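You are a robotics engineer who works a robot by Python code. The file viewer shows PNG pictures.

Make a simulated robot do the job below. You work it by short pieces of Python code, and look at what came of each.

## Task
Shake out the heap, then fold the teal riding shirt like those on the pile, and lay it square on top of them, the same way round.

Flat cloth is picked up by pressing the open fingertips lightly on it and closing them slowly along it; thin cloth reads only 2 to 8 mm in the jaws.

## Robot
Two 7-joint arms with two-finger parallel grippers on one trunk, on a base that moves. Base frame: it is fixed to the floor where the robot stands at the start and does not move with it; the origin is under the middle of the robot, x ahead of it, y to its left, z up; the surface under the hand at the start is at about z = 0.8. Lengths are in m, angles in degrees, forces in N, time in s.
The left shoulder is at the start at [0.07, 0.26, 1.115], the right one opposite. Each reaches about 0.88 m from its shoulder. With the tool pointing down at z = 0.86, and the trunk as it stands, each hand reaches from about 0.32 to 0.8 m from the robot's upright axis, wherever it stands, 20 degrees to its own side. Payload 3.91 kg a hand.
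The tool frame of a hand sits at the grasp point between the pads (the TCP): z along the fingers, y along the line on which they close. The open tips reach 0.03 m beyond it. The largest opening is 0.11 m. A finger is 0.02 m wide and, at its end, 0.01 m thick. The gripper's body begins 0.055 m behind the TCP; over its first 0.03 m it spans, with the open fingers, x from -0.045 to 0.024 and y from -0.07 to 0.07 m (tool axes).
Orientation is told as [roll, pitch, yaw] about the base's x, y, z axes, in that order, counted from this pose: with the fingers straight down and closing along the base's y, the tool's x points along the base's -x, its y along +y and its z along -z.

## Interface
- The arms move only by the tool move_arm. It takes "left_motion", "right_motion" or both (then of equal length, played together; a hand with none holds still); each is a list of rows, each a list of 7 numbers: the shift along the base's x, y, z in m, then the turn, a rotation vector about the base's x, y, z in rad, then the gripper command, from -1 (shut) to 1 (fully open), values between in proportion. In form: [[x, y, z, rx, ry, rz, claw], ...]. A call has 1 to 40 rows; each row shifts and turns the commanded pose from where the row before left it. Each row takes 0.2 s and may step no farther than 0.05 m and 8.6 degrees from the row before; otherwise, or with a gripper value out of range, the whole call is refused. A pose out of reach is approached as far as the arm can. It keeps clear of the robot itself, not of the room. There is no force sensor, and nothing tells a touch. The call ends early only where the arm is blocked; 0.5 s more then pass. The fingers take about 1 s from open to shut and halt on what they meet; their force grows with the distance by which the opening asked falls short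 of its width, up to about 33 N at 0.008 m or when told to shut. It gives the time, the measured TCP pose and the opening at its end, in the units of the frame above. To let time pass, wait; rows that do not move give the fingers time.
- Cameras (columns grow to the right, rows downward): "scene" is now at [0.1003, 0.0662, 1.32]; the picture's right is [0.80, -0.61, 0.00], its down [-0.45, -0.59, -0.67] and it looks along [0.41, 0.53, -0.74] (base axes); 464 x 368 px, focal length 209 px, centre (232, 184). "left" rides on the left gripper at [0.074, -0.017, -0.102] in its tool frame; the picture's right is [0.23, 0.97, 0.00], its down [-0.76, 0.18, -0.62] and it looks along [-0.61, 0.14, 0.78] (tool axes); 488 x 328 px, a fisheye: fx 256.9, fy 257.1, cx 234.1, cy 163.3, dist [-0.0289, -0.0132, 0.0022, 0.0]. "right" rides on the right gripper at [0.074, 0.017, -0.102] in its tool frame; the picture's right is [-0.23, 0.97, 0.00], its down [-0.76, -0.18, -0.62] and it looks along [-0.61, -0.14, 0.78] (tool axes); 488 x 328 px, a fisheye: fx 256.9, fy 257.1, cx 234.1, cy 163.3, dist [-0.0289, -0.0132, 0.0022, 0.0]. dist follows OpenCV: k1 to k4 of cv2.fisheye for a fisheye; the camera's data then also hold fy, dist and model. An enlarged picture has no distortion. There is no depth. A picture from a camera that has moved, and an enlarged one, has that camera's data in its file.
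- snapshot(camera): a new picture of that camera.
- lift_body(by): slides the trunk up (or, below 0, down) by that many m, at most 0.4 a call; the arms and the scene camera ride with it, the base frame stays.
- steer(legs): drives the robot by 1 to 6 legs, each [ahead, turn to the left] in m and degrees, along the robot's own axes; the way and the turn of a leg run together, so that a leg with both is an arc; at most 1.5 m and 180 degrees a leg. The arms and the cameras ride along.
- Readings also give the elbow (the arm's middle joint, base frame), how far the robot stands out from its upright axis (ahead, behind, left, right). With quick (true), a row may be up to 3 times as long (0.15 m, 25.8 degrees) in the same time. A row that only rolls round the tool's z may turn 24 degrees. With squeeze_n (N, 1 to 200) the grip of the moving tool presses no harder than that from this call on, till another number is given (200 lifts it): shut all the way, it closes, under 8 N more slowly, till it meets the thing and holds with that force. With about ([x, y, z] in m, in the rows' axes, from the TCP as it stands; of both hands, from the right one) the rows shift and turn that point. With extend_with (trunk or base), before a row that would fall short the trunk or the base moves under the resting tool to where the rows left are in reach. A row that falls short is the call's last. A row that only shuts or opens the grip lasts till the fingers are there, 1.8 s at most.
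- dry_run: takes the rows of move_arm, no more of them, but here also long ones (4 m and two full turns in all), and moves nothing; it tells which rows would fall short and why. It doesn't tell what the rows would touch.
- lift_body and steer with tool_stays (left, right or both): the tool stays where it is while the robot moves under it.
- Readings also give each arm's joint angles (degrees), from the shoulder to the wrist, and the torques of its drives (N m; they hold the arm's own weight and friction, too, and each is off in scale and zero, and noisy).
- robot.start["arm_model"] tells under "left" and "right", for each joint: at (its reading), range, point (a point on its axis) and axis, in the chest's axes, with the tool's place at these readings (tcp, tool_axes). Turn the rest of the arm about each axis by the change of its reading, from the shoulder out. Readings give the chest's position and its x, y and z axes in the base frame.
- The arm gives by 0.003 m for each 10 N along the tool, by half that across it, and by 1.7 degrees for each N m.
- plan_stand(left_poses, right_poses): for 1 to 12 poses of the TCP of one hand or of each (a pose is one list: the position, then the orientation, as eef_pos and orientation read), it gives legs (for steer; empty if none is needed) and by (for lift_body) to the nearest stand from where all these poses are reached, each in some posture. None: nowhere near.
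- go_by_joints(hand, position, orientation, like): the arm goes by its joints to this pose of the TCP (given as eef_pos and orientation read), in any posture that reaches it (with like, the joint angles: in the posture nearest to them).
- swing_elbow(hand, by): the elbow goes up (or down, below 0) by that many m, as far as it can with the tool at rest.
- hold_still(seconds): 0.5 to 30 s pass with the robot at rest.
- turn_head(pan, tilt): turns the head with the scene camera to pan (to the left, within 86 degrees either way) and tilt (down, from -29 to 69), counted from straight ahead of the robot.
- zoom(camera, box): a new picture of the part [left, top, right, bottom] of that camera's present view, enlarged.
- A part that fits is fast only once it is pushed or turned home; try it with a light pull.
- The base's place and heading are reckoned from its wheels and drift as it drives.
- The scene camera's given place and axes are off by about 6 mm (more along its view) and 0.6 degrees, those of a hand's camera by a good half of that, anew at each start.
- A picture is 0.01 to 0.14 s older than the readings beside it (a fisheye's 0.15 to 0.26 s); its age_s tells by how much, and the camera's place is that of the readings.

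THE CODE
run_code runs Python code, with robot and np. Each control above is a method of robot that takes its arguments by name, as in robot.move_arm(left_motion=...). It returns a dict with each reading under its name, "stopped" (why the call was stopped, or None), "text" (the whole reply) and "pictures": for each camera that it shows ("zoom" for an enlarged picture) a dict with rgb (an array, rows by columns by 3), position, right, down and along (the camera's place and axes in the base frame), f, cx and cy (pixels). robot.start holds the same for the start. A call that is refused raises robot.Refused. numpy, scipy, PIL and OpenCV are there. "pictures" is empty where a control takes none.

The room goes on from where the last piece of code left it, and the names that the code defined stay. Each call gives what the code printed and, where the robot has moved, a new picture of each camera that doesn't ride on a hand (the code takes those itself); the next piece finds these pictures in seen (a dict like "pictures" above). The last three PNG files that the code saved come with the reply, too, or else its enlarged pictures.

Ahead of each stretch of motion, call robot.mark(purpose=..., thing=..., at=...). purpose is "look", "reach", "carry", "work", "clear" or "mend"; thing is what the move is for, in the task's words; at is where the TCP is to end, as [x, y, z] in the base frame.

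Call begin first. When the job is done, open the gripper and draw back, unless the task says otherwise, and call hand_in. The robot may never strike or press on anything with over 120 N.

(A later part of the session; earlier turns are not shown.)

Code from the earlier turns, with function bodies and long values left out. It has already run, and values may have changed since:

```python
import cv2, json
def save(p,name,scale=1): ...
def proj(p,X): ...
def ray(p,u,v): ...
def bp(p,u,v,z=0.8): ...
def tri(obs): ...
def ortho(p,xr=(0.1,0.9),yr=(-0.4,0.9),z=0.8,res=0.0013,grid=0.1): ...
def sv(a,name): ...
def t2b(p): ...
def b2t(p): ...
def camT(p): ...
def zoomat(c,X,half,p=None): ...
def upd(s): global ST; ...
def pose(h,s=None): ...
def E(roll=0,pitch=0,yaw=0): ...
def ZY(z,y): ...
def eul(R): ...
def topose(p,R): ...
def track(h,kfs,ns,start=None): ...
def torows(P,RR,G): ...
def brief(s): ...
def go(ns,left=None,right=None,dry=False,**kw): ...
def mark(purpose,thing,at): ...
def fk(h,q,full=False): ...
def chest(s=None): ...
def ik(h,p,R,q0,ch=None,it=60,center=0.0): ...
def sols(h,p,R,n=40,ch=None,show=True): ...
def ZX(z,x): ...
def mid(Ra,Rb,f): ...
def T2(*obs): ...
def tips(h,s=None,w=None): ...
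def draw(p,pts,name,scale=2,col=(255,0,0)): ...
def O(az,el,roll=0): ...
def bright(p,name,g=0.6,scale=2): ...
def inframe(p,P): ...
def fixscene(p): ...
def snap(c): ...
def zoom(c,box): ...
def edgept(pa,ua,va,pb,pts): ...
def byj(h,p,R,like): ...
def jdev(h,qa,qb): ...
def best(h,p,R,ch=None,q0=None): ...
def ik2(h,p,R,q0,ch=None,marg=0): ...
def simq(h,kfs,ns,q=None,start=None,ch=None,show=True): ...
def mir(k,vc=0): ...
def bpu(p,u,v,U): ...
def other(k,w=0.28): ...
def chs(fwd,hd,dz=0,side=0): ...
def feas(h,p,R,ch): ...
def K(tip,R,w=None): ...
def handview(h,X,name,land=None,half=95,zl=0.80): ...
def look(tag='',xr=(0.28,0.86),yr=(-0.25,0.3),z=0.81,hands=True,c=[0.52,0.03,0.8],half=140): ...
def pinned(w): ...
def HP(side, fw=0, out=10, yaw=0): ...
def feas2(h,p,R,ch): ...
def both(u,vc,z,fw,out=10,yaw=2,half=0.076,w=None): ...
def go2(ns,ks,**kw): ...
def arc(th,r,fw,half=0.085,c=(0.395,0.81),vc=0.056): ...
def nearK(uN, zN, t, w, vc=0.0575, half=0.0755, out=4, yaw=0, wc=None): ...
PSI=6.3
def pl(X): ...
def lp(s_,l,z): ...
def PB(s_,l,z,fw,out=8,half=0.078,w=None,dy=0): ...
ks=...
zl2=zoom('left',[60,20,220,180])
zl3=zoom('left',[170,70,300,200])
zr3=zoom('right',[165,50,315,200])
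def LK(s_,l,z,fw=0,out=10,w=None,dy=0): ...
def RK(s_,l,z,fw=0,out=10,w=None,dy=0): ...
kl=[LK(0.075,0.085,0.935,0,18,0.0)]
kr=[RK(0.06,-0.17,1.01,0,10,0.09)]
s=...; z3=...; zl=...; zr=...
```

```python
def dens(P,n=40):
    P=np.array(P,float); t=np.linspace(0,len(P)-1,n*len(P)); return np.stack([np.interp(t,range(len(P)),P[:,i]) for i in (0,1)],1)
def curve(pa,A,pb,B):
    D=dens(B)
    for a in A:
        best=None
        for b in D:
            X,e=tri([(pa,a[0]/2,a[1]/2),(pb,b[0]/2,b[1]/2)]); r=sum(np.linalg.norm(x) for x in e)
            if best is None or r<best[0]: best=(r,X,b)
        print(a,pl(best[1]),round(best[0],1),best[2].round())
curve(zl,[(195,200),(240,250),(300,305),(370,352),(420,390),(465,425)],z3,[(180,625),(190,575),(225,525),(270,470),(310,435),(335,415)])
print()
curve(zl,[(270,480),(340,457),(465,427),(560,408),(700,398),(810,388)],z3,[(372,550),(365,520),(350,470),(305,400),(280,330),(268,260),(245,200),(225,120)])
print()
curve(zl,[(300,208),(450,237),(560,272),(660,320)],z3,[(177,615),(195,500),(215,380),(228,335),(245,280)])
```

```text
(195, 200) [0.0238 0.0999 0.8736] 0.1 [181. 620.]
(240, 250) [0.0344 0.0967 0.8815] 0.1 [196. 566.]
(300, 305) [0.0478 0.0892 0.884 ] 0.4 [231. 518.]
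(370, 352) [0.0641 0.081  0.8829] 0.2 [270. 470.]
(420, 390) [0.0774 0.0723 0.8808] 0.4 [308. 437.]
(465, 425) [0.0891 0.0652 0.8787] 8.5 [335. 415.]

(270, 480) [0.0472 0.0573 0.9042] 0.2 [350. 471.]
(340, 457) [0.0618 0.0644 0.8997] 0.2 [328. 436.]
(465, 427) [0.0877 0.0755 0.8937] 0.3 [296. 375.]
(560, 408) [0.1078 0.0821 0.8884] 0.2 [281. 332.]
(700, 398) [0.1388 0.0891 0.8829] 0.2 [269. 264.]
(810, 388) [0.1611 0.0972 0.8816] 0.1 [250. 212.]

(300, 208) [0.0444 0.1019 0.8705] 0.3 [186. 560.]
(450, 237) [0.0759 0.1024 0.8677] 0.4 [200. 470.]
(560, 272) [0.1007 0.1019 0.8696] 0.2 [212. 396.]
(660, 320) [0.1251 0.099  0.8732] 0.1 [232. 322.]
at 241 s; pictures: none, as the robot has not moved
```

```python
kl=[LK(0.058,0.079,0.895,0,10),LK(0.057,0.076,0.8675,0,8),LK(0.022,0.085,0.8665,0,8)]
s=go([2,3,6],left=kl,dry=True)
if 'every row' in s['text']:
    mark('work','teal riding shirt: smooth its left edge',list(lp(0.022,0.089,0.896)))
    s=go([2,3,6],left=kl)
    print(pl(tips('left').mean(0)))
    z3=zoomat('scene',lp(0.10,0.02,0.88),52); bright(z3,'a.png',0.8)
    zl=zoom('left',[150,40,410,260]); zr=zoom('right',[130,70,300,240])
    bright(zl,'b.png',0.7); bright(zr,'c.png',0.7)
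```

```text
left rows 11 max step 0.022 max turn 4.1
every row is in reach
t=243.7 stopped=None
 left p=[0.4596 0.7042 0.8983] e=[  0.2  -8.  -83.6] w=0.0000 q=[ 114   15 -114  116  -57   12  100] elb=[0.39 0.95 1.25]
 right p=[0.5253 0.4467 1.0398] e=[ 0.2 -9.9 96.1] w=0.0903 q=[ 130   31 -114  110  -64   33   83] elb=[0.41 0.19 1.32]
 chest [0.02  0.572 1.114] base [-0.1546, 0.5546, 24.5]
[0.0236 0.084  0.8686]
at 244 s; pictures: scene, a.png, b.png, c.png
```

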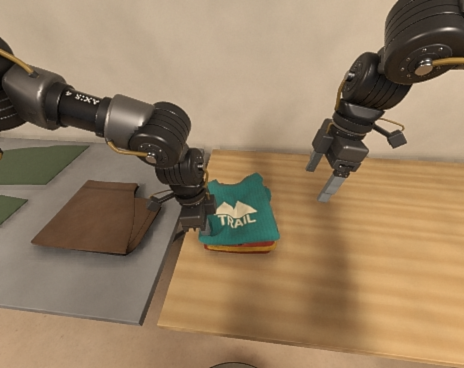

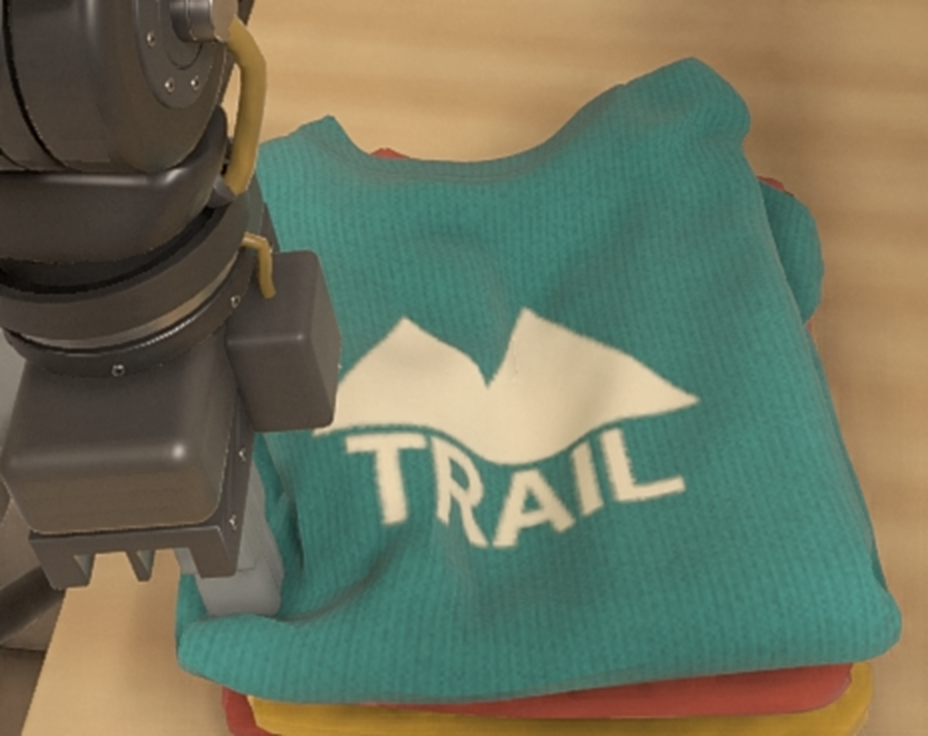

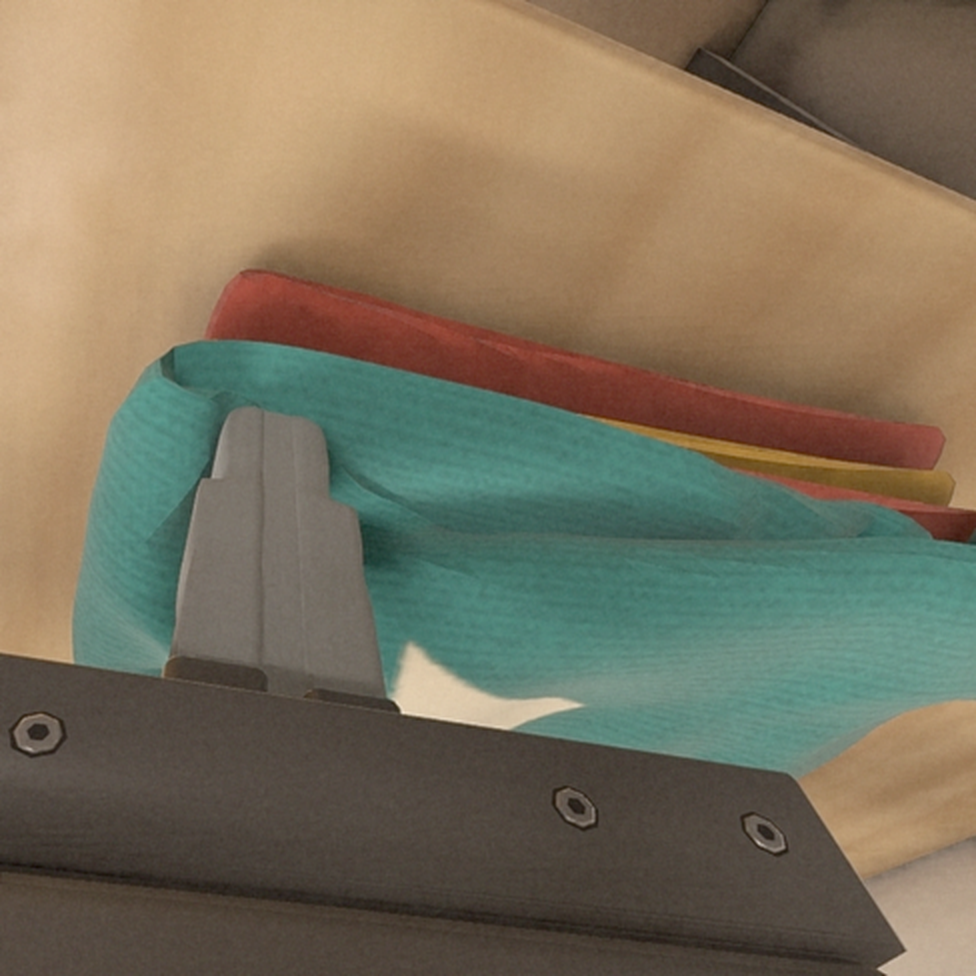

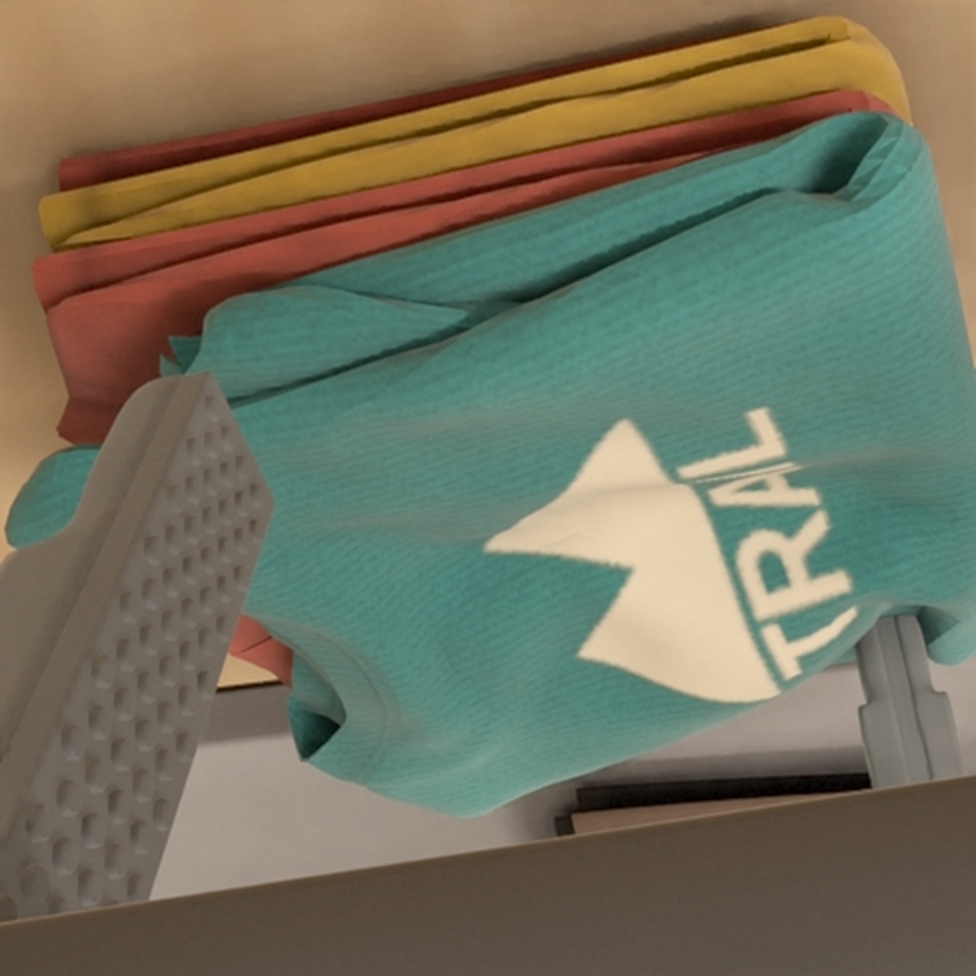

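```python
for n,o in dict(foldL=((zl,170,350),(z3,179,650)),foldR=((zr,890,117),(z3,900,630)),mountL=((zl,411,643),(z3,312,434)),mountR=((zr,625,419),(z3,699,401)),peakR=((zr,484,550),(z3,524,308)),peakL=((zr,579,656),(z3,404,318),(zl,585,706)),Lend=((zr,769,409),(z3,684,490)),collarL=((zr,303,760),(z3,330,116)),shR=((zr,5,530),(z3,693,58))).items():
    print(n,pl(T2(*o)))
sv(ortho(z3,xr=(0.40,0.74),yr=(0.47,0.79),z=0.88,res=0.0005,grid=0.05),'a.png')
```

```text
[0.4358 0.7153 0.8718] [array([2.5, 3.5]), array([-1.8,  2.1])]
foldL [0.0009 0.1018 0.8718]
[0.4653 0.5123 0.8768] [array([-1.7,  2.4]), array([1.4, 1.5])]
foldR [ 0.008  -0.1032  0.8768]
[0.4956 0.6861 0.9   ] [array([1.3, 1.2]), array([-0.2,  1.1])]
mountL [0.0572 0.0662 0.9   ]
[0.5288 0.5733 0.8934] [array([-0.2,  0.3]), array([0.1, 0.2])]
mountR [ 0.0778 -0.0496  0.8934]
[0.5747 0.6318 0.8779] [array([-0.4,  0.5]), array([0.2, 0.4])]
peakR [0.1299 0.0036 0.8779]
[0.5527 0.6681 0.891 ] [array([-0.1, -0. ]), array([-0. ,  1.3]), array([1.5, 1.1])]
peakL [0.112 0.042 0.891]
[0.4944 0.5759 0.8933] [array([-0.6,  0.8]), array([0.4, 0.6])]
Lend [ 0.0439 -0.0431  0.8933]
[0.6493 0.7108 0.8893] [array([-0.4,  0.5]), array([0.1, 0.4])]
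collarL [0.2127 0.0739 0.8893]
[0.687  0.5826 0.8979] [array([-0.9,  1.1]), array([0.2, 0.8])]
shR [ 0.2361 -0.0576  0.8979]
at 244 s; pictures: a.png
```

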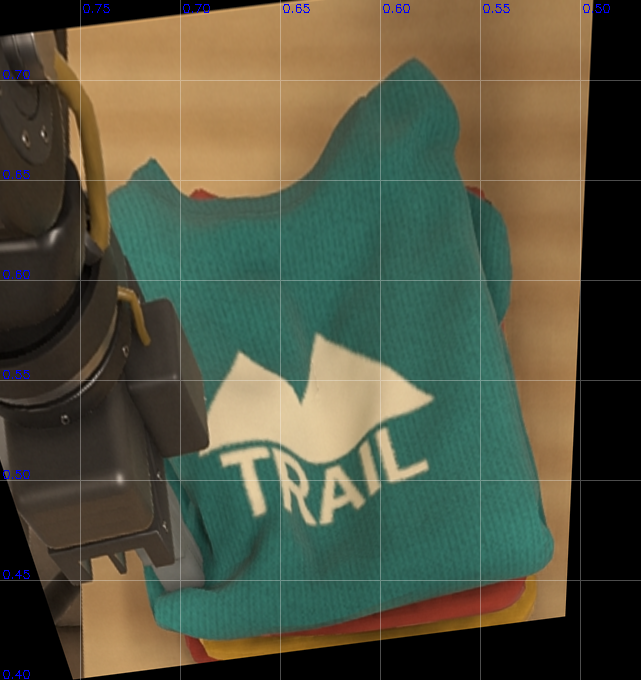

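```python
zl=zoom('left',[290,110,450,270]); bright(zl,'a.png',0.7)
zr=zoom('right',[160,140,260,240]); bright(zr,'b.png',0.7)
Lp=snap('left'); bright(Lp,'c.png',0.7)
```

```text
at 246 s; pictures: a.png, b.png, c.png
```

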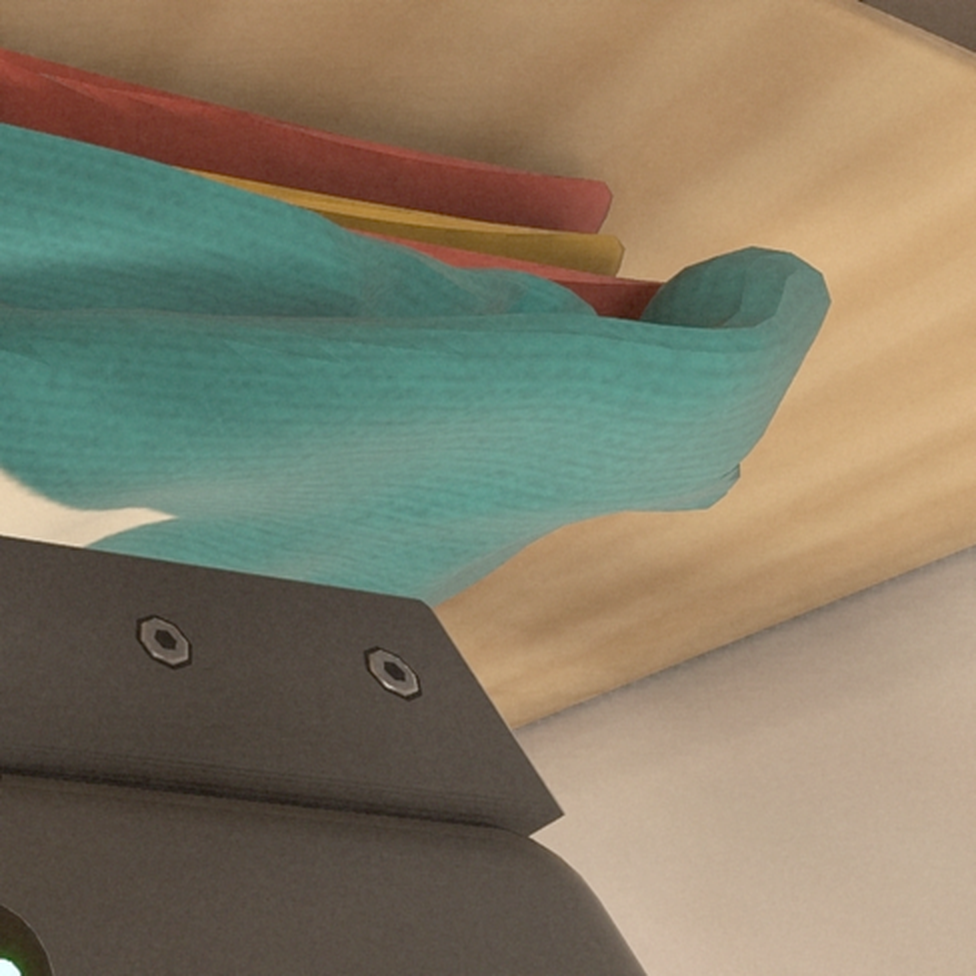

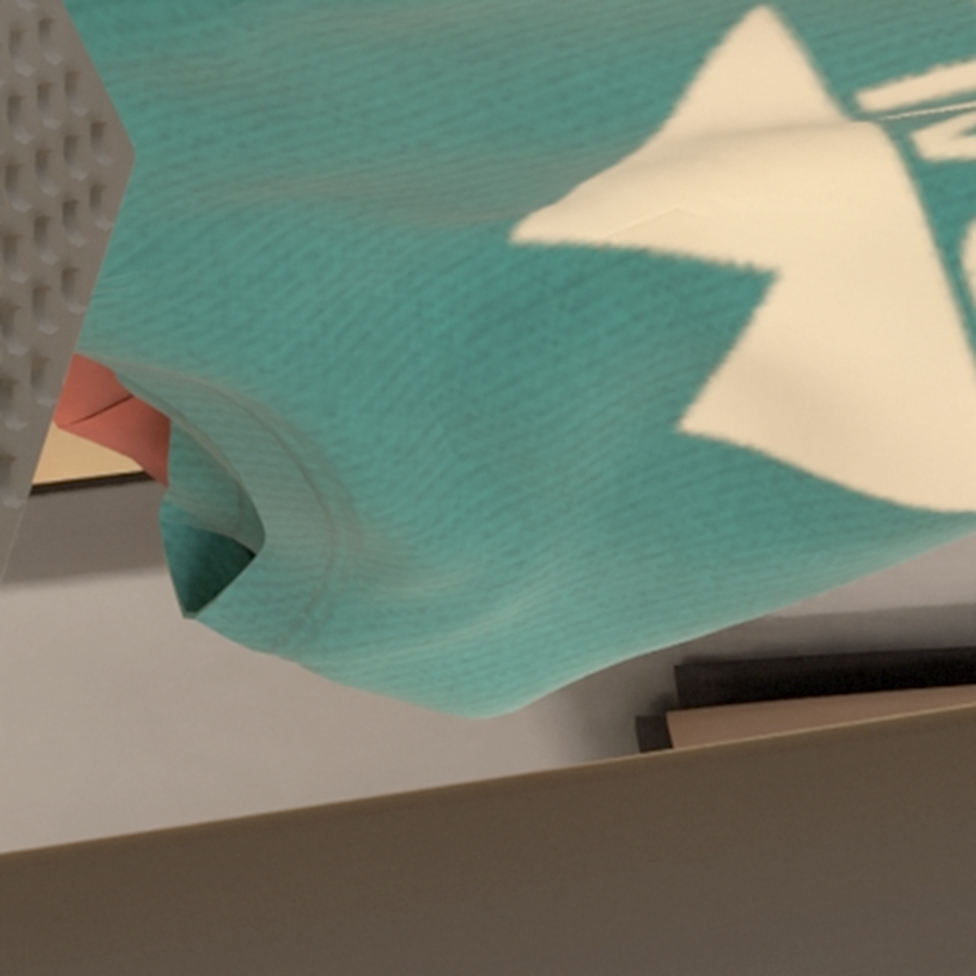

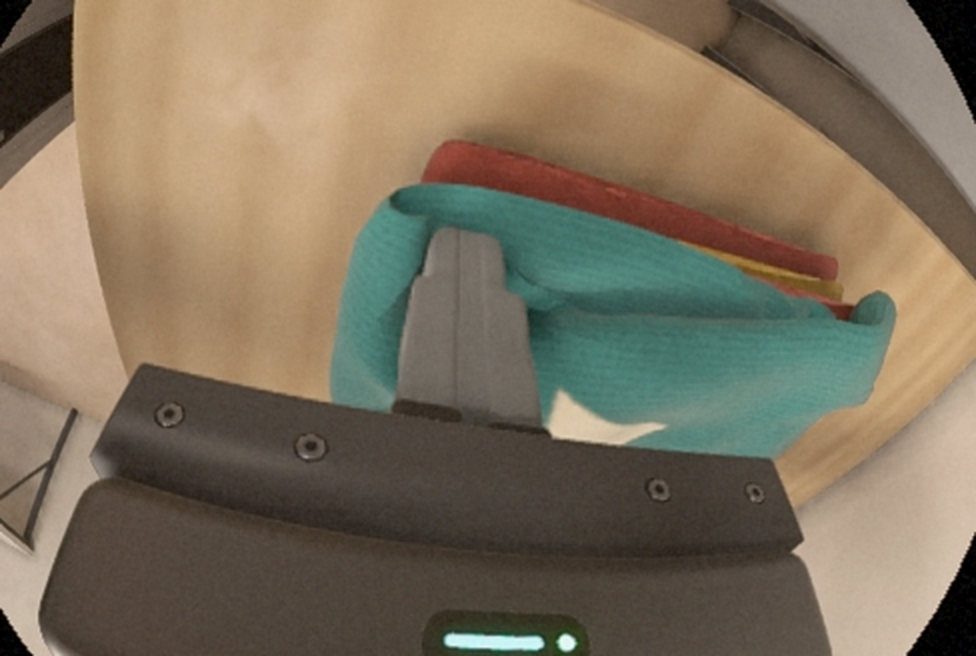

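```python
for fw,out in ((-5,25),(0,30),(-10,20)):
    kr=[RK(0.13,-0.02,0.965,fw*0.7,10+(out-10)*0.8,0.0),RK(0.14,0.062,0.915,fw,out),RK(0.14,0.068,0.872,fw,out),RK(0.165,0.057,0.872,fw,out),RK(0.165,0.045,0.93,fw,out)]
    s=go([5,3,3,5,3],right=kr,dry=True)
```

```text
right rows 19 max step 0.040 max turn 2.5
every row is in reach
right rows 19 max step 0.039 max turn 3.2
every row is in reach
right rows 19 max step 0.040 max turn 2.1
every row is in reach
at 246 s; pictures: scene
```

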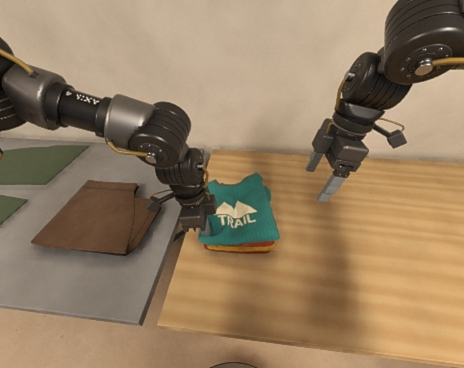

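```python
fw,out=-10,20
mark('work','teal riding shirt: draw its left side taut and square it on the pile',list(lp(0.17,0.048,0.90)))
kr=[RK(0.13,-0.02,0.965,fw*0.7,18,0.0),RK(0.14,0.062,0.915,fw,out),RK(0.14,0.068,0.873,fw,out),RK(0.162,0.058,0.873,fw,out)]
s=go([5,3,3,5],right=kr)
print(pl(tips('right').mean(0)),pl(tips('left').mean(0)))
z3=zoomat('scene',lp(0.10,0.0,0.88),55); bright(z3,'a.png',0.8)
zl=zoom('left',[170,50,470,280]); zr=snap('right')
bright(zl,'b.png',0.7); bright(zr,'c.png',0.7)
```

```text
t=249.1 stopped=None
 left p=[0.4588 0.7043 0.8985] e=[  0.2  -8.  -83.6] w=0.0000 q=[ 113   15 -114  116  -57   12  100] elb=[0.39 0.95 1.25]
 right p=[0.6042 0.681  0.9043] e=[ 10.6 -20.   92.8] w=0.0000 q=[ 104   -3 -117   61  -53   42   78] elb=[0.48 0.41 1.2 ]
 chest [0.019 0.572 1.115] base [-0.1546, 0.5546, 24.6]
[0.1597 0.0596 0.8766] [0.0228 0.0842 0.8688]
at 249 s; pictures: scene, a.png, b.png, c.png
```

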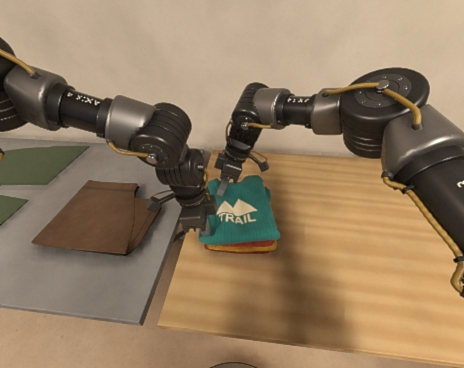

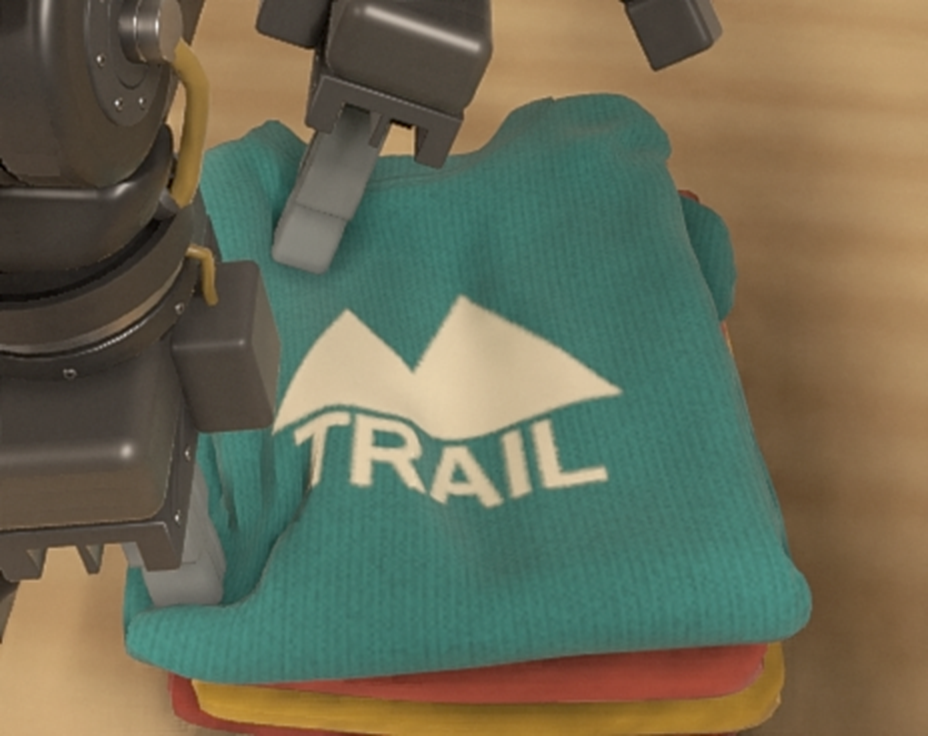

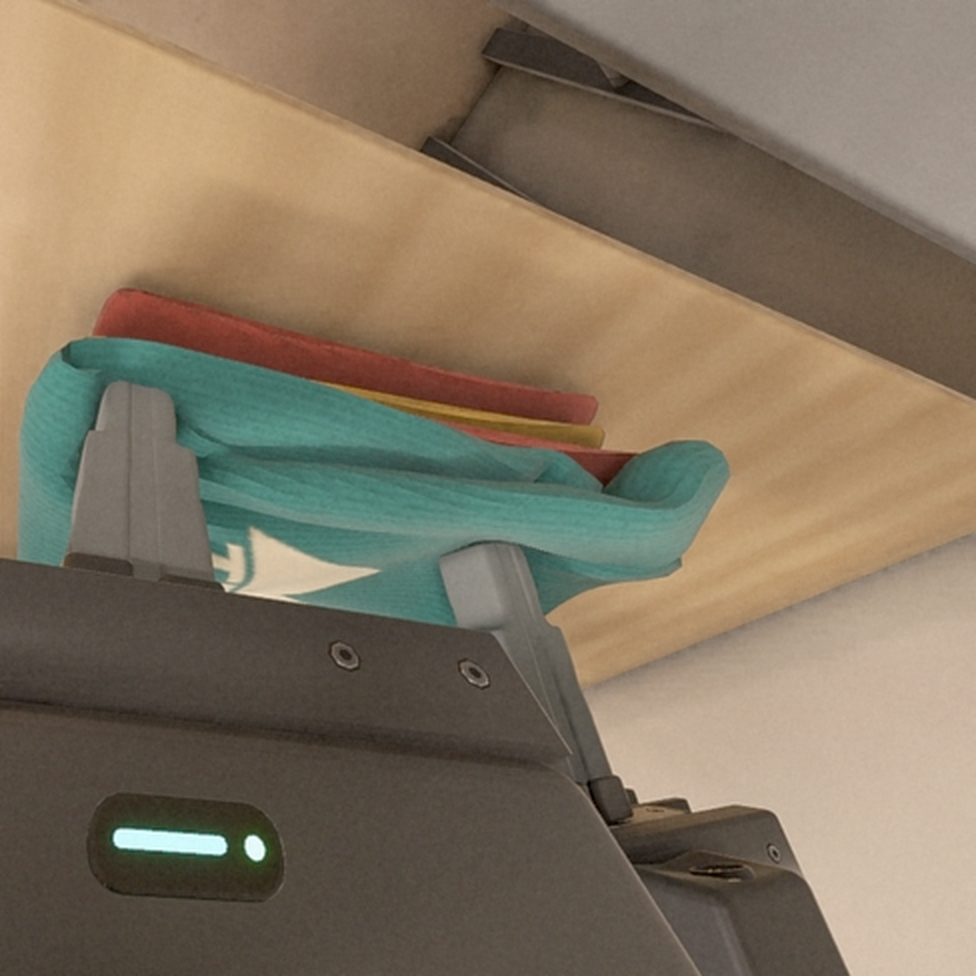

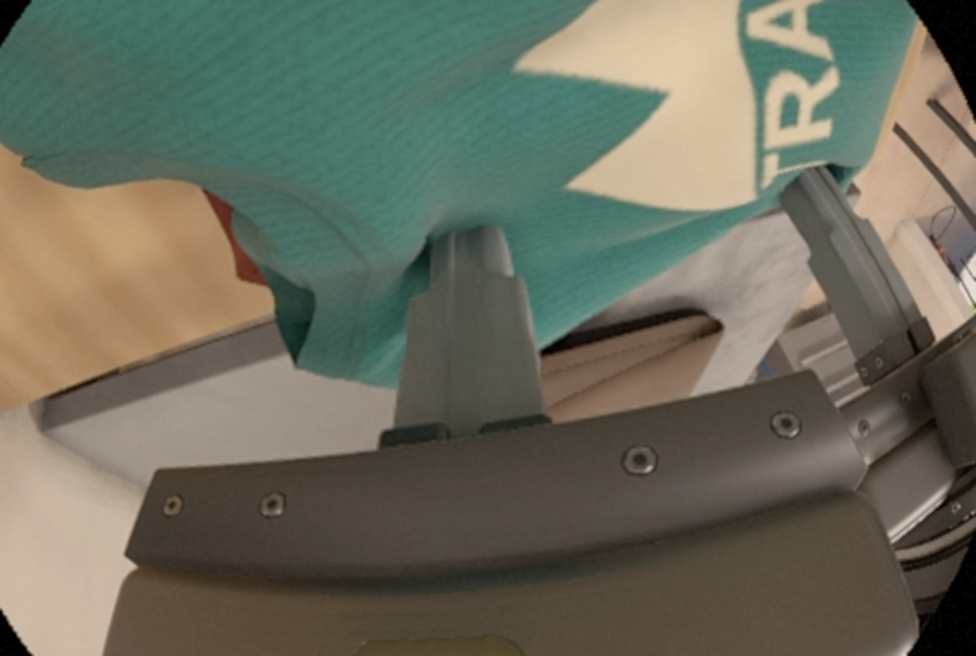

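```python
mark('clear','folded teal riding shirt: hands off',list(lp(0.11,0.15,1.02)))
kl=[LK(0.023,0.087,0.905,0,8,0.0),LK(0.11,0.145,0.99,0,10,0.10)]
kr=[RK(0.161,0.053,0.915,-9,19,0.0),RK(0.13,-0.145,0.99,0,10,0.10)]
s=go([2,6],left=kl,right=kr,dry=True)
if 'every row' in s['text']:
    s=go([2,6],left=kl,right=kr)
    z3=zoomat('scene',lp(0.11,0.0,0.88),55); bright(z3,'a.png',0.8)
    zl=zoomat('left',lp(0.115,0.0,0.88),115); zr=zoomat('right',lp(0.115,0.0,0.88),115)
    bright(zl,'b.png',0.7); bright(zr,'c.png',0.7)
```

```text
left rows 8 max step 0.029 max turn 0.3
right rows 8 max step 0.046 max turn 2.1
every row is in reach
t=251.3 stopped=None
 left p=[0.5385 0.7755 1.0173] e=[ -0.5  -9.5 -84. ] w=0.1002 q=[ 125   21 -116   96  -63   34   77] elb=[0.35 0.98 1.31]
 right p=[0.5938 0.4777 1.0161] e=[ -0.2 -10.1  96.3] w=0.1002 q=[ 126   22 -120   94  -61   35   75] elb=[0.43 0.24 1.31]
 chest [0.02  0.572 1.114] base [-0.1546, 0.5546, 24.6]
at 251 s; pictures: scene, a.png, b.png, c.png
```

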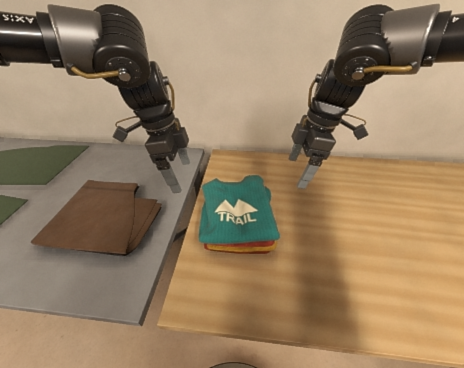

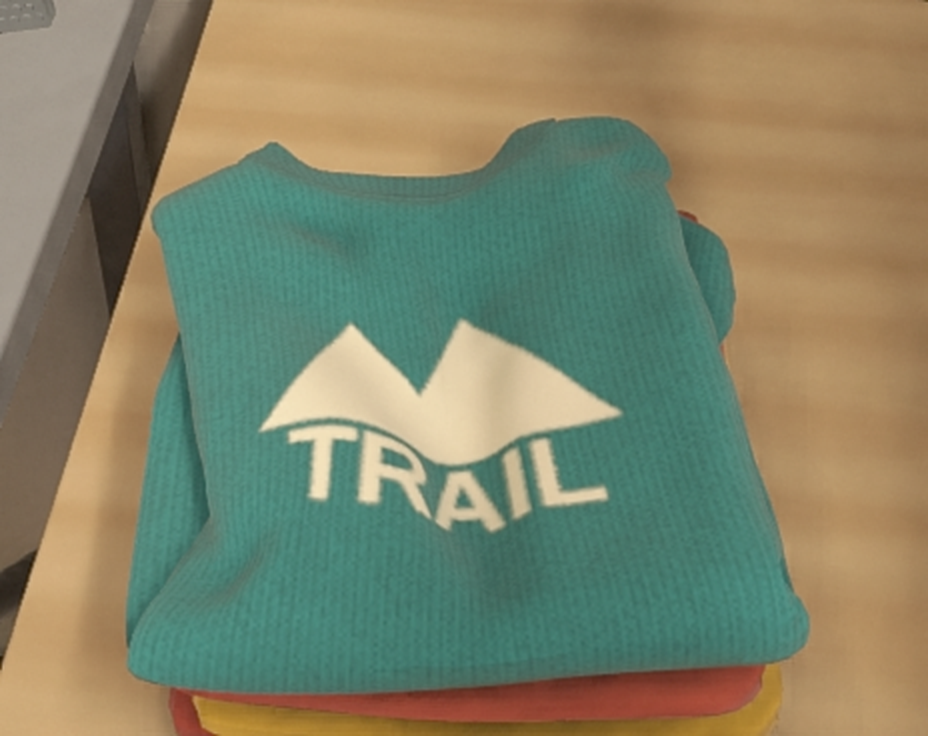

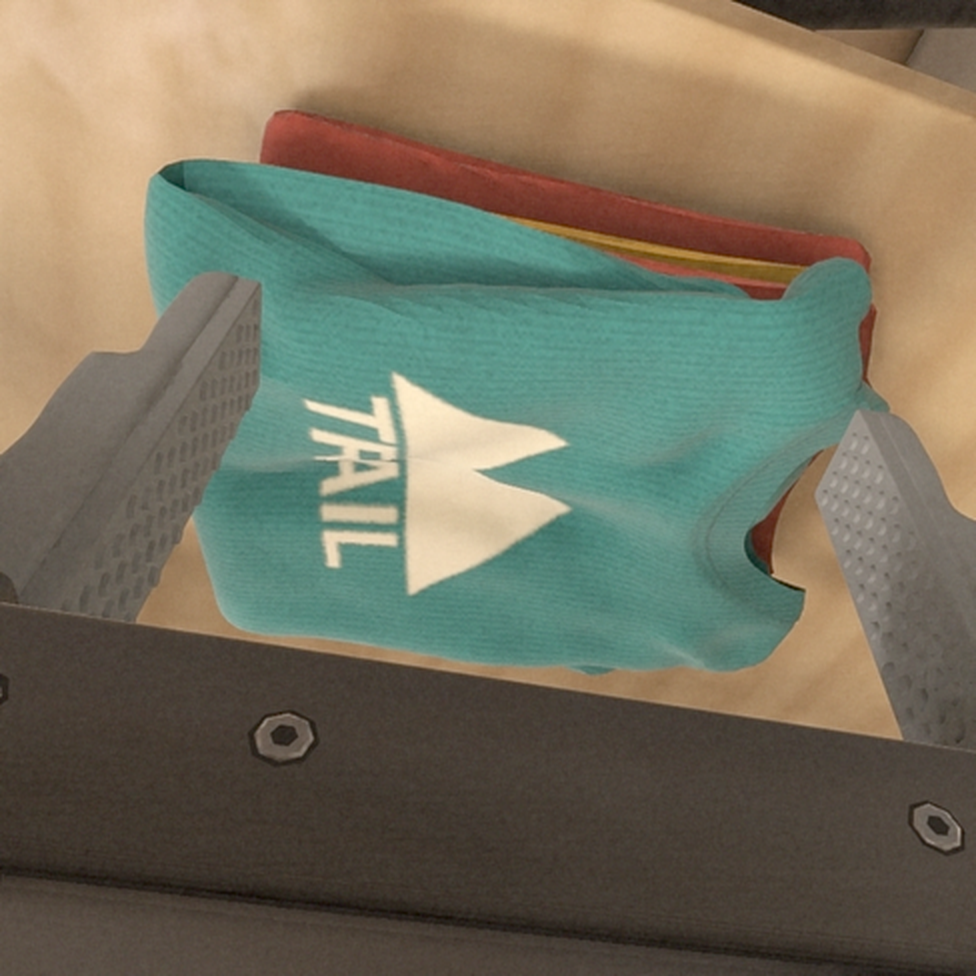

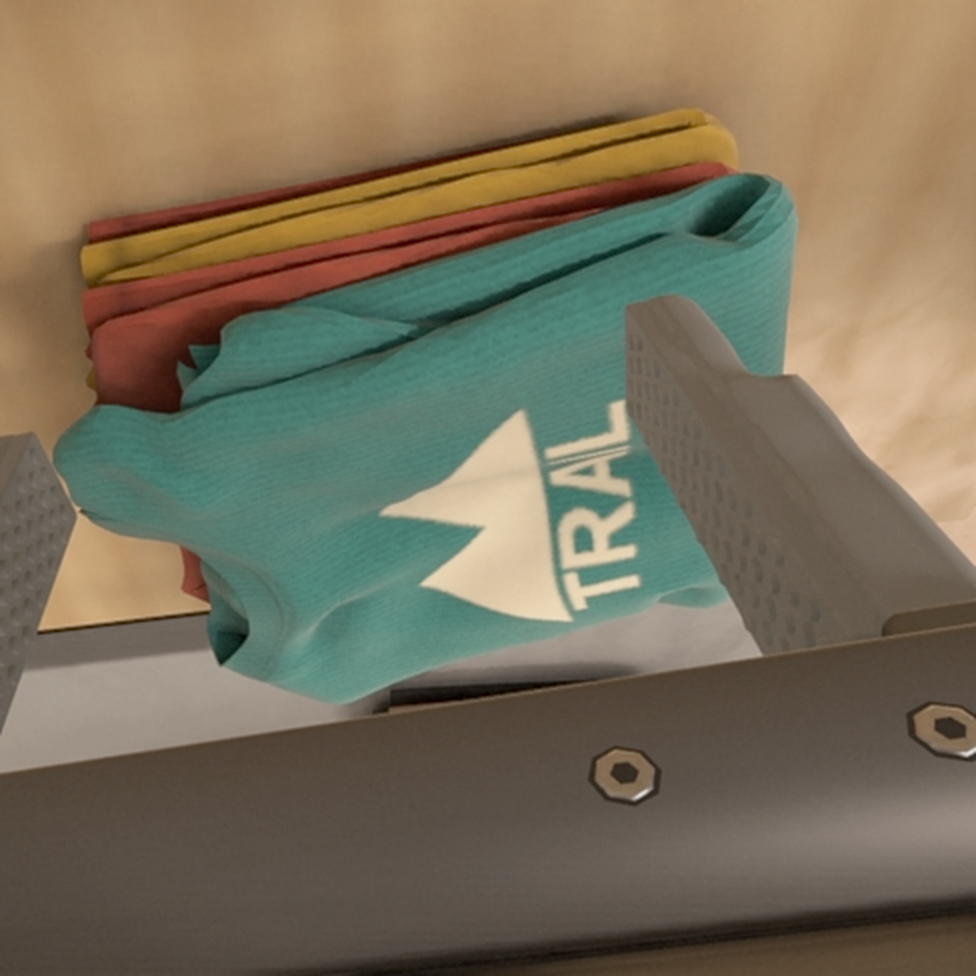

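```python
R_={}
for n,o in dict(foldL=((zl,160,173),(z3,129,660)),foldR=((zr,775,180),(z3,808,630)),mountL=((zl,393,372),(z3,259,432),(zr,573,622)),mountR=((zr,524,408),(z3,623,413),(zl,410,596)),peakR=((zr,380,514),(z3,461,319),(zl,572,509)),peakL=((zr,419,585),(z3,351,323),(zl,571,443)),valley=((zr,484,528),(z3,421,394),(zl,477,471)),Tfoot=((zl,303,399),(z3,310,499),(zr,638,590)),Lcorner=((zl,322,533),(z3,544,506)),collarL=((zr,220,665),(z3,272,142)),collarR=((zr,80,511),(z3,555,119),(zl,805,591)),shL=((zr,335,704),(z3,152,210)),shR=((zr,53,455),(z3,640,126))).items():
    R_[n]=pl(T2(*o)); print(n,R_[n])
print('pile bottom L',[pl(bp(zl,x/2,y/2,0.805)) for x,y in ((278,112),(865,243))])
print('yellow R',[pl(bp(zr,x/2,y/2,0.822)) for x,y in ((700,110),(83,246))])
print('red top R',[pl(bp(zr,x/2,y/2,0.845)) for x,y in ((720,163),(83,290))])
print('lower half R edge',[pl(bp(zr,x/2,y/2,0.866)) for x,y in ((680,190),(500,240),(320,297),(190,346))])
print('lower half L edge',[pl(bp(zl,x/2,y/2,0.868)) for x,y in ((250,163),(400,190),(550,228),(730,287))])
im=ortho(z3,xr=(0.40,0.74),yr=(0.47,0.79),z=0.88,res=0.0005,grid=0)
for X in [(0.003,0.09),(0.003,-0.09),(0.211,-0.093),(0.2347,-0.05),(0.2343,0.054),(0.209,0.094)]:
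    Y=lp(X[0],X[1],0); cv2.circle(im,(int((0.79-Y[1])/0.0005),int((0.74-Y[0])/0.0005)),5,(255,255,0),-1)
sv(im,'a.png')
```

```text
[0.4333 0.7128 0.8763] [array([-0.3, -0.6]), array([ 0.4, -0.3])]
foldL [-0.0018  0.0996  0.8763]
[0.4663 0.5128 0.8793] [array([-1.3,  1.8]), array([1.5, 1.2])]
foldR [ 0.0091 -0.1028  0.8793]
[0.5066 0.6863 0.8984] [array([-0.8, -1. ]), array([ 0.7, -0.8]), array([-0.2,  0. ])]
mountL [0.0682 0.0652 0.8984]
[0.5333 0.5718 0.8932] [array([-0.6,  0.5]), array([ 0.9, -0.6]), array([-0.7, -0.8])]
mountR [ 0.0821 -0.0515  0.8932]
[0.5814 0.6296 0.8793] [array([-0. ,  0.5]), array([ 0.9, -0.4]), array([-0.2, -0.9])]
peakR [1.363e-01 7.000e-04 8.793e-01]
[0.5684 0.667  0.8861] [array([-0.2,  0.1]), array([ 0.3, -0.5]), array([-0.5, -0.7])]
peakL [0.1274 0.0393 0.8861]
[0.5422 0.6393 0.8829] [array([-0.4, -0.1]), array([ 0.3, -0.8]), array([-0.9, -0.7])]
valley [0.0984 0.0146 0.8829]
[0.4828 0.6663 0.899 ] [array([-0.2, -0.7]), array([-0.3, -1.9]), array([ 0.8, -1. ])]
Tfoot [0.0424 0.0479 0.899 ]
[0.4952 0.5945 0.8906] [array([-0.6, -1.1]), array([ 0.8, -1.2])]
Lcorner [ 0.0467 -0.0248  0.8906]
[0.6605 0.713  0.885 ] [array([-0., -0.]), array([-0., -0.])]
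collarL [0.224  0.0748 0.885 ]
[0.6929 0.6087 0.8771] [array([ 0.1, -3.2]), array([-4.8,  3.1]), array([1.7, 5.6])]
collarR [ 0.2448 -0.0324  0.8771]
[0.6113 0.7481 0.8902] [array([-0.1,  0. ]), array([-0. ,  0.1])]
shL [0.179  0.1152 0.8902]
[0.6879 0.5724 0.8867] [array([ 1.4, -2.3]), array([-0.9, -2.1])]
shR [ 0.2358 -0.0679  0.8867]
pile bottom L [array([0.0112, 0.0877, 0.805 ]), array([0.2237, 0.0902, 0.805 ])]
yellow R [array([ 0.0095, -0.0991,  0.822 ]), array([ 0.22 , -0.103,  0.822])]
red top R [array([ 0.0103, -0.0926,  0.845 ]), array([ 0.2182, -0.0994,  0.845 ])]
lower half R edge [array([ 0.0292, -0.0992,  0.866 ]), array([ 0.0815, -0.0961,  0.866 ]), array([ 0.1387, -0.0903,  0.866 ]), array([ 0.1846, -0.0828,  0.866 ])]
lower half L edge [array([0.0204, 0.1035, 0.868 ]), array([0.0623, 0.1056, 0.868 ]), array([0.1062, 0.1043, 0.868 ]), array([0.1637, 0.0983, 0.868 ])]
at 251 s; pictures: a.png
```

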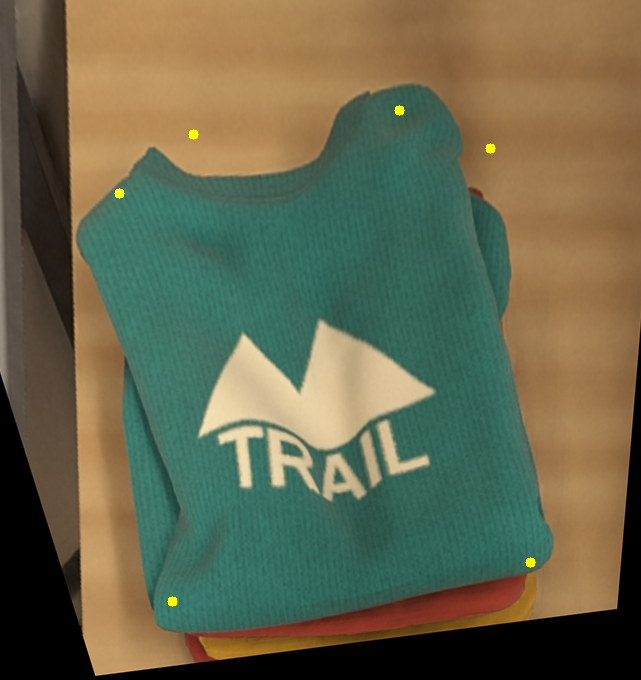

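```python
def rot(s_,l,a,piv=(0.025,0.0)):
    c,sn=np.cos(np.radians(a)),np.sin(np.radians(a)); ds,dl=s_-piv[0],l-piv[1]
    return piv[0]+c*ds-sn*dl, piv[1]+sn*ds+c*dl
zc=0.8722; fw=2.8; A=-5.0
Lc=(0.103,0.070); Rc=(0.112,-0.056)
L2=rot(*Lc,A); R2=rot(*Rc,A); print(L2,R2)
kl=[LK(Lc[0],Lc[1]+0.006,0.925,fw,10,0.09,dy=3),LK(*Lc,zc,fw,10,0.09,dy=3),LK(*L2,zc,fw,10,0.09,dy=3+A)]
kr=[RK(Rc[0],Rc[1]-0.006,0.925,fw,10,0.09,dy=3),RK(*Rc,zc,fw,10,0.09,dy=3),RK(*R2,zc,fw,10,0.09,dy=3+A)]
s=go([4,4,5],left=kl,right=kr,dry=True)
if 'every row' in s['text']:
    mark('work','folded teal riding shirt: square it on the pile',list(lp(L2[0],L2[1]+0.005,0.902)))
    s=go([4,4,5],left=kl,right=kr)
    print(pl(tips('left').mean(0)),pl(tips('right').mean(0)))
    z3=zoomat('scene',lp(0.11,0.0,0.88),55); bright(z3,'a.png',0.8)
    zl=snap('left'); zr=snap('right')
    bright(zl,'b.png',0.7); bright(zr,'c.png',0.7)
```

```text
(np.float64(0.10880408844349221), np.float64(0.06293548093210485)) (np.float64(0.10678821714011301), np.float64(-0.06336945271218401))
left rows 13 max step 0.029 max turn 1.2
right rows 13 max step 0.033 max turn 1.0
every row is in reach
t=254.4 stopped=None
 left p=[0.5441 0.6947 0.9033] e=[  2.9 -10.1 -85.8] w=0.0894 q=[ 112   12 -116   97  -56   16   85] elb=[0.4  0.93 1.24]
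 right p=[0.558  0.5591 0.9045] e=[ -3.1 -10.2  95.2] w=0.0891 q=[ 113   14 -117  101  -54   15   90] elb=[0.48 0.3  1.25]
 chest [0.019 0.572 1.115] base [-0.1546, 0.5546, 24.6]
[0.1077 0.0641 0.8738] [ 0.107  -0.0616  0.875 ]
at 254 s; pictures: scene, a.png, b.png, c.png
```

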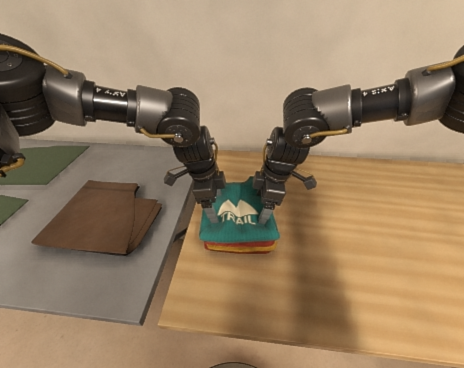

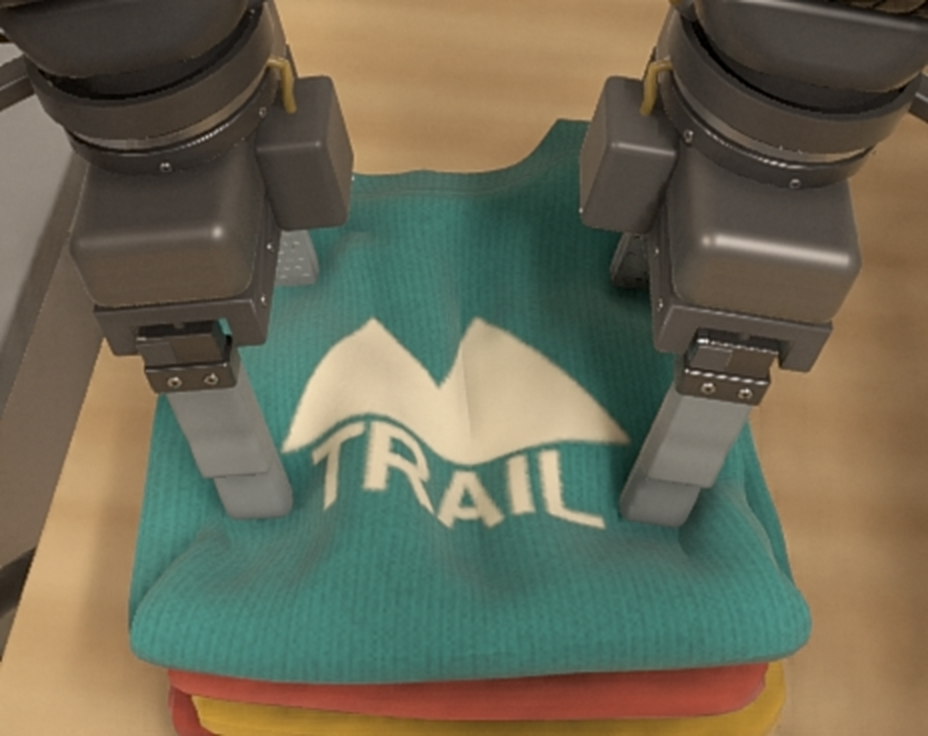

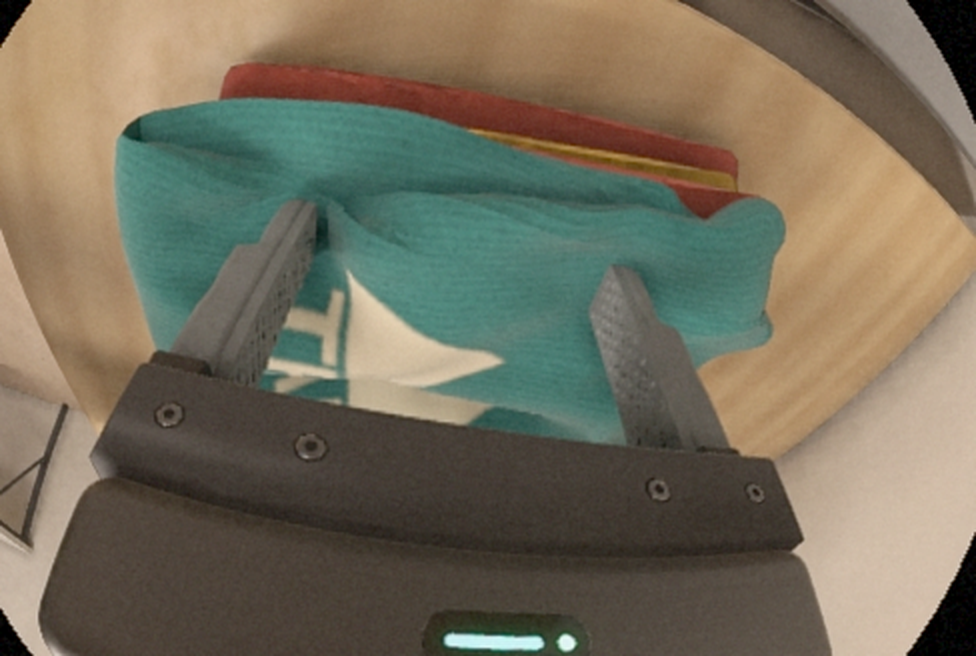

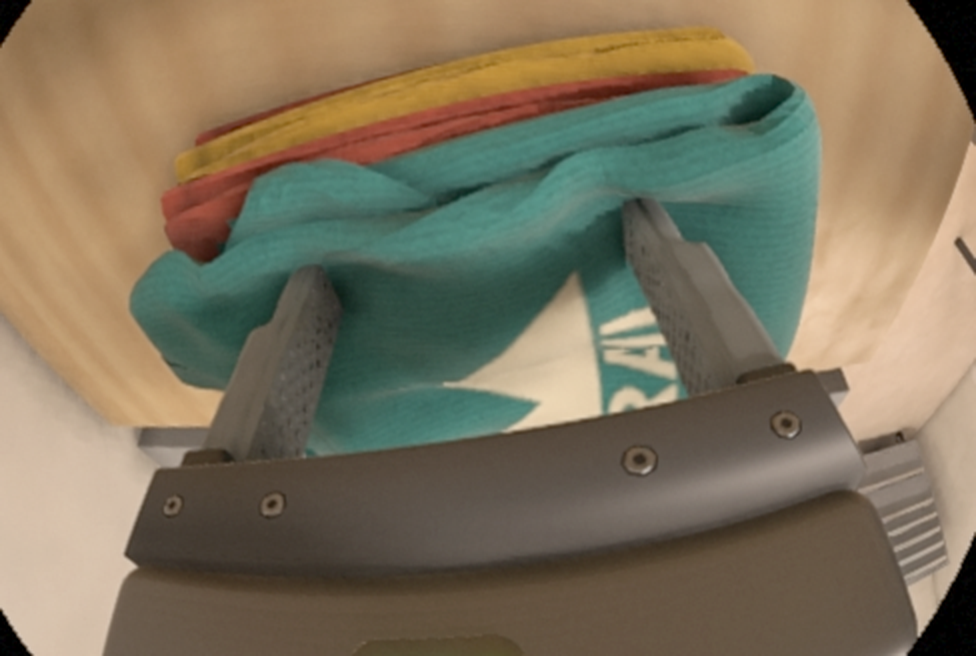

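```python
for n,o in dict(foldL=((zl,125,126),(z3,131,640)),foldR=((zr,795,82),(z3,810,628)),mountL=((zl,349,271),(z3,282,451)),mountR=((zr,578,270),(z3,630,441)),peakR=((zr,444,384),(z3,477,317)),peakL=((zl,503,361),(z3,373,319)),collarR=((zr,163,360),(z3,560,119))).items():
    print(n,pl(T2(*o)),R_[n])
print('lower half R edge',[pl(bp(zr,x/2,y/2,0.866)) for x,y in ((700,88),(550,117),(390,160))])
print('lower half L edge',[pl(bp(zl,x/2,y/2,0.868)) for x,y in ((240,98),(400,110),(550,155),(665,183))])
print('pile bottom L',[pl(bp(zl,x/2,y/2,0.805)) for x,y in ((238,65),(737,153))])
```

```text
[0.4396 0.7137 0.8763] [array([-0.2, -0.4]), array([ 0.4, -0.2])]
foldL [0.0046 0.0998 0.8763] [-0.0018  0.0996  0.8763]
[0.4673 0.513  0.8785] [array([-0.7,  1.5]), array([1.5, 0.8])]
foldR [ 0.0101 -0.1027  0.8785] [ 0.0091 -0.1028  0.8793]
[0.5124 0.681  0.8817] [array([-0.7, -1. ]), array([ 0.7, -1. ])]
mountL [0.0733 0.0594 0.8817] [0.0682 0.0652 0.8984]
[0.5275 0.5695 0.8835] [array([-0.7,  1.1]), array([0.6, 1. ])]
mountR [ 0.0761 -0.0532  0.8835] [ 0.0821 -0.0515  0.8932]
[0.5771 0.6244 0.8815] [array([-1.2,  1.4]), array([0.4, 1.9])]
peakR [ 0.1314 -0.0041  0.8815] [1.363e-01 7.000e-04 8.793e-01]
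[0.5678 0.6598 0.8872] [array([0.2, 0.3]), array([-0.1,  0.3])]
peakL [0.1261 0.0322 0.8872] [0.1274 0.0393 0.8861]
[0.6995 0.6037 0.8742] [array([ 0.7, -0.6]), array([ 0.2, -1.1])]
collarR [ 0.2508 -0.038   0.8742] [ 0.2448 -0.0324  0.8771]
lower half R edge [array([ 0.0331, -0.0973,  0.866 ]), array([ 0.0755, -0.0943,  0.866 ]), array([ 0.1209, -0.0918,  0.866 ])]
lower half L edge [array([0.0386, 0.1043, 0.868 ]), array([0.0821, 0.1047, 0.868 ]), array([0.1235, 0.099 , 0.868 ]), array([0.1596, 0.099 , 0.868 ])]
pile bottom L [array([0.0127, 0.089 , 0.805 ]), array([0.2245, 0.0918, 0.805 ])]
at 254 s; pictures: none, as the robot has not moved
```

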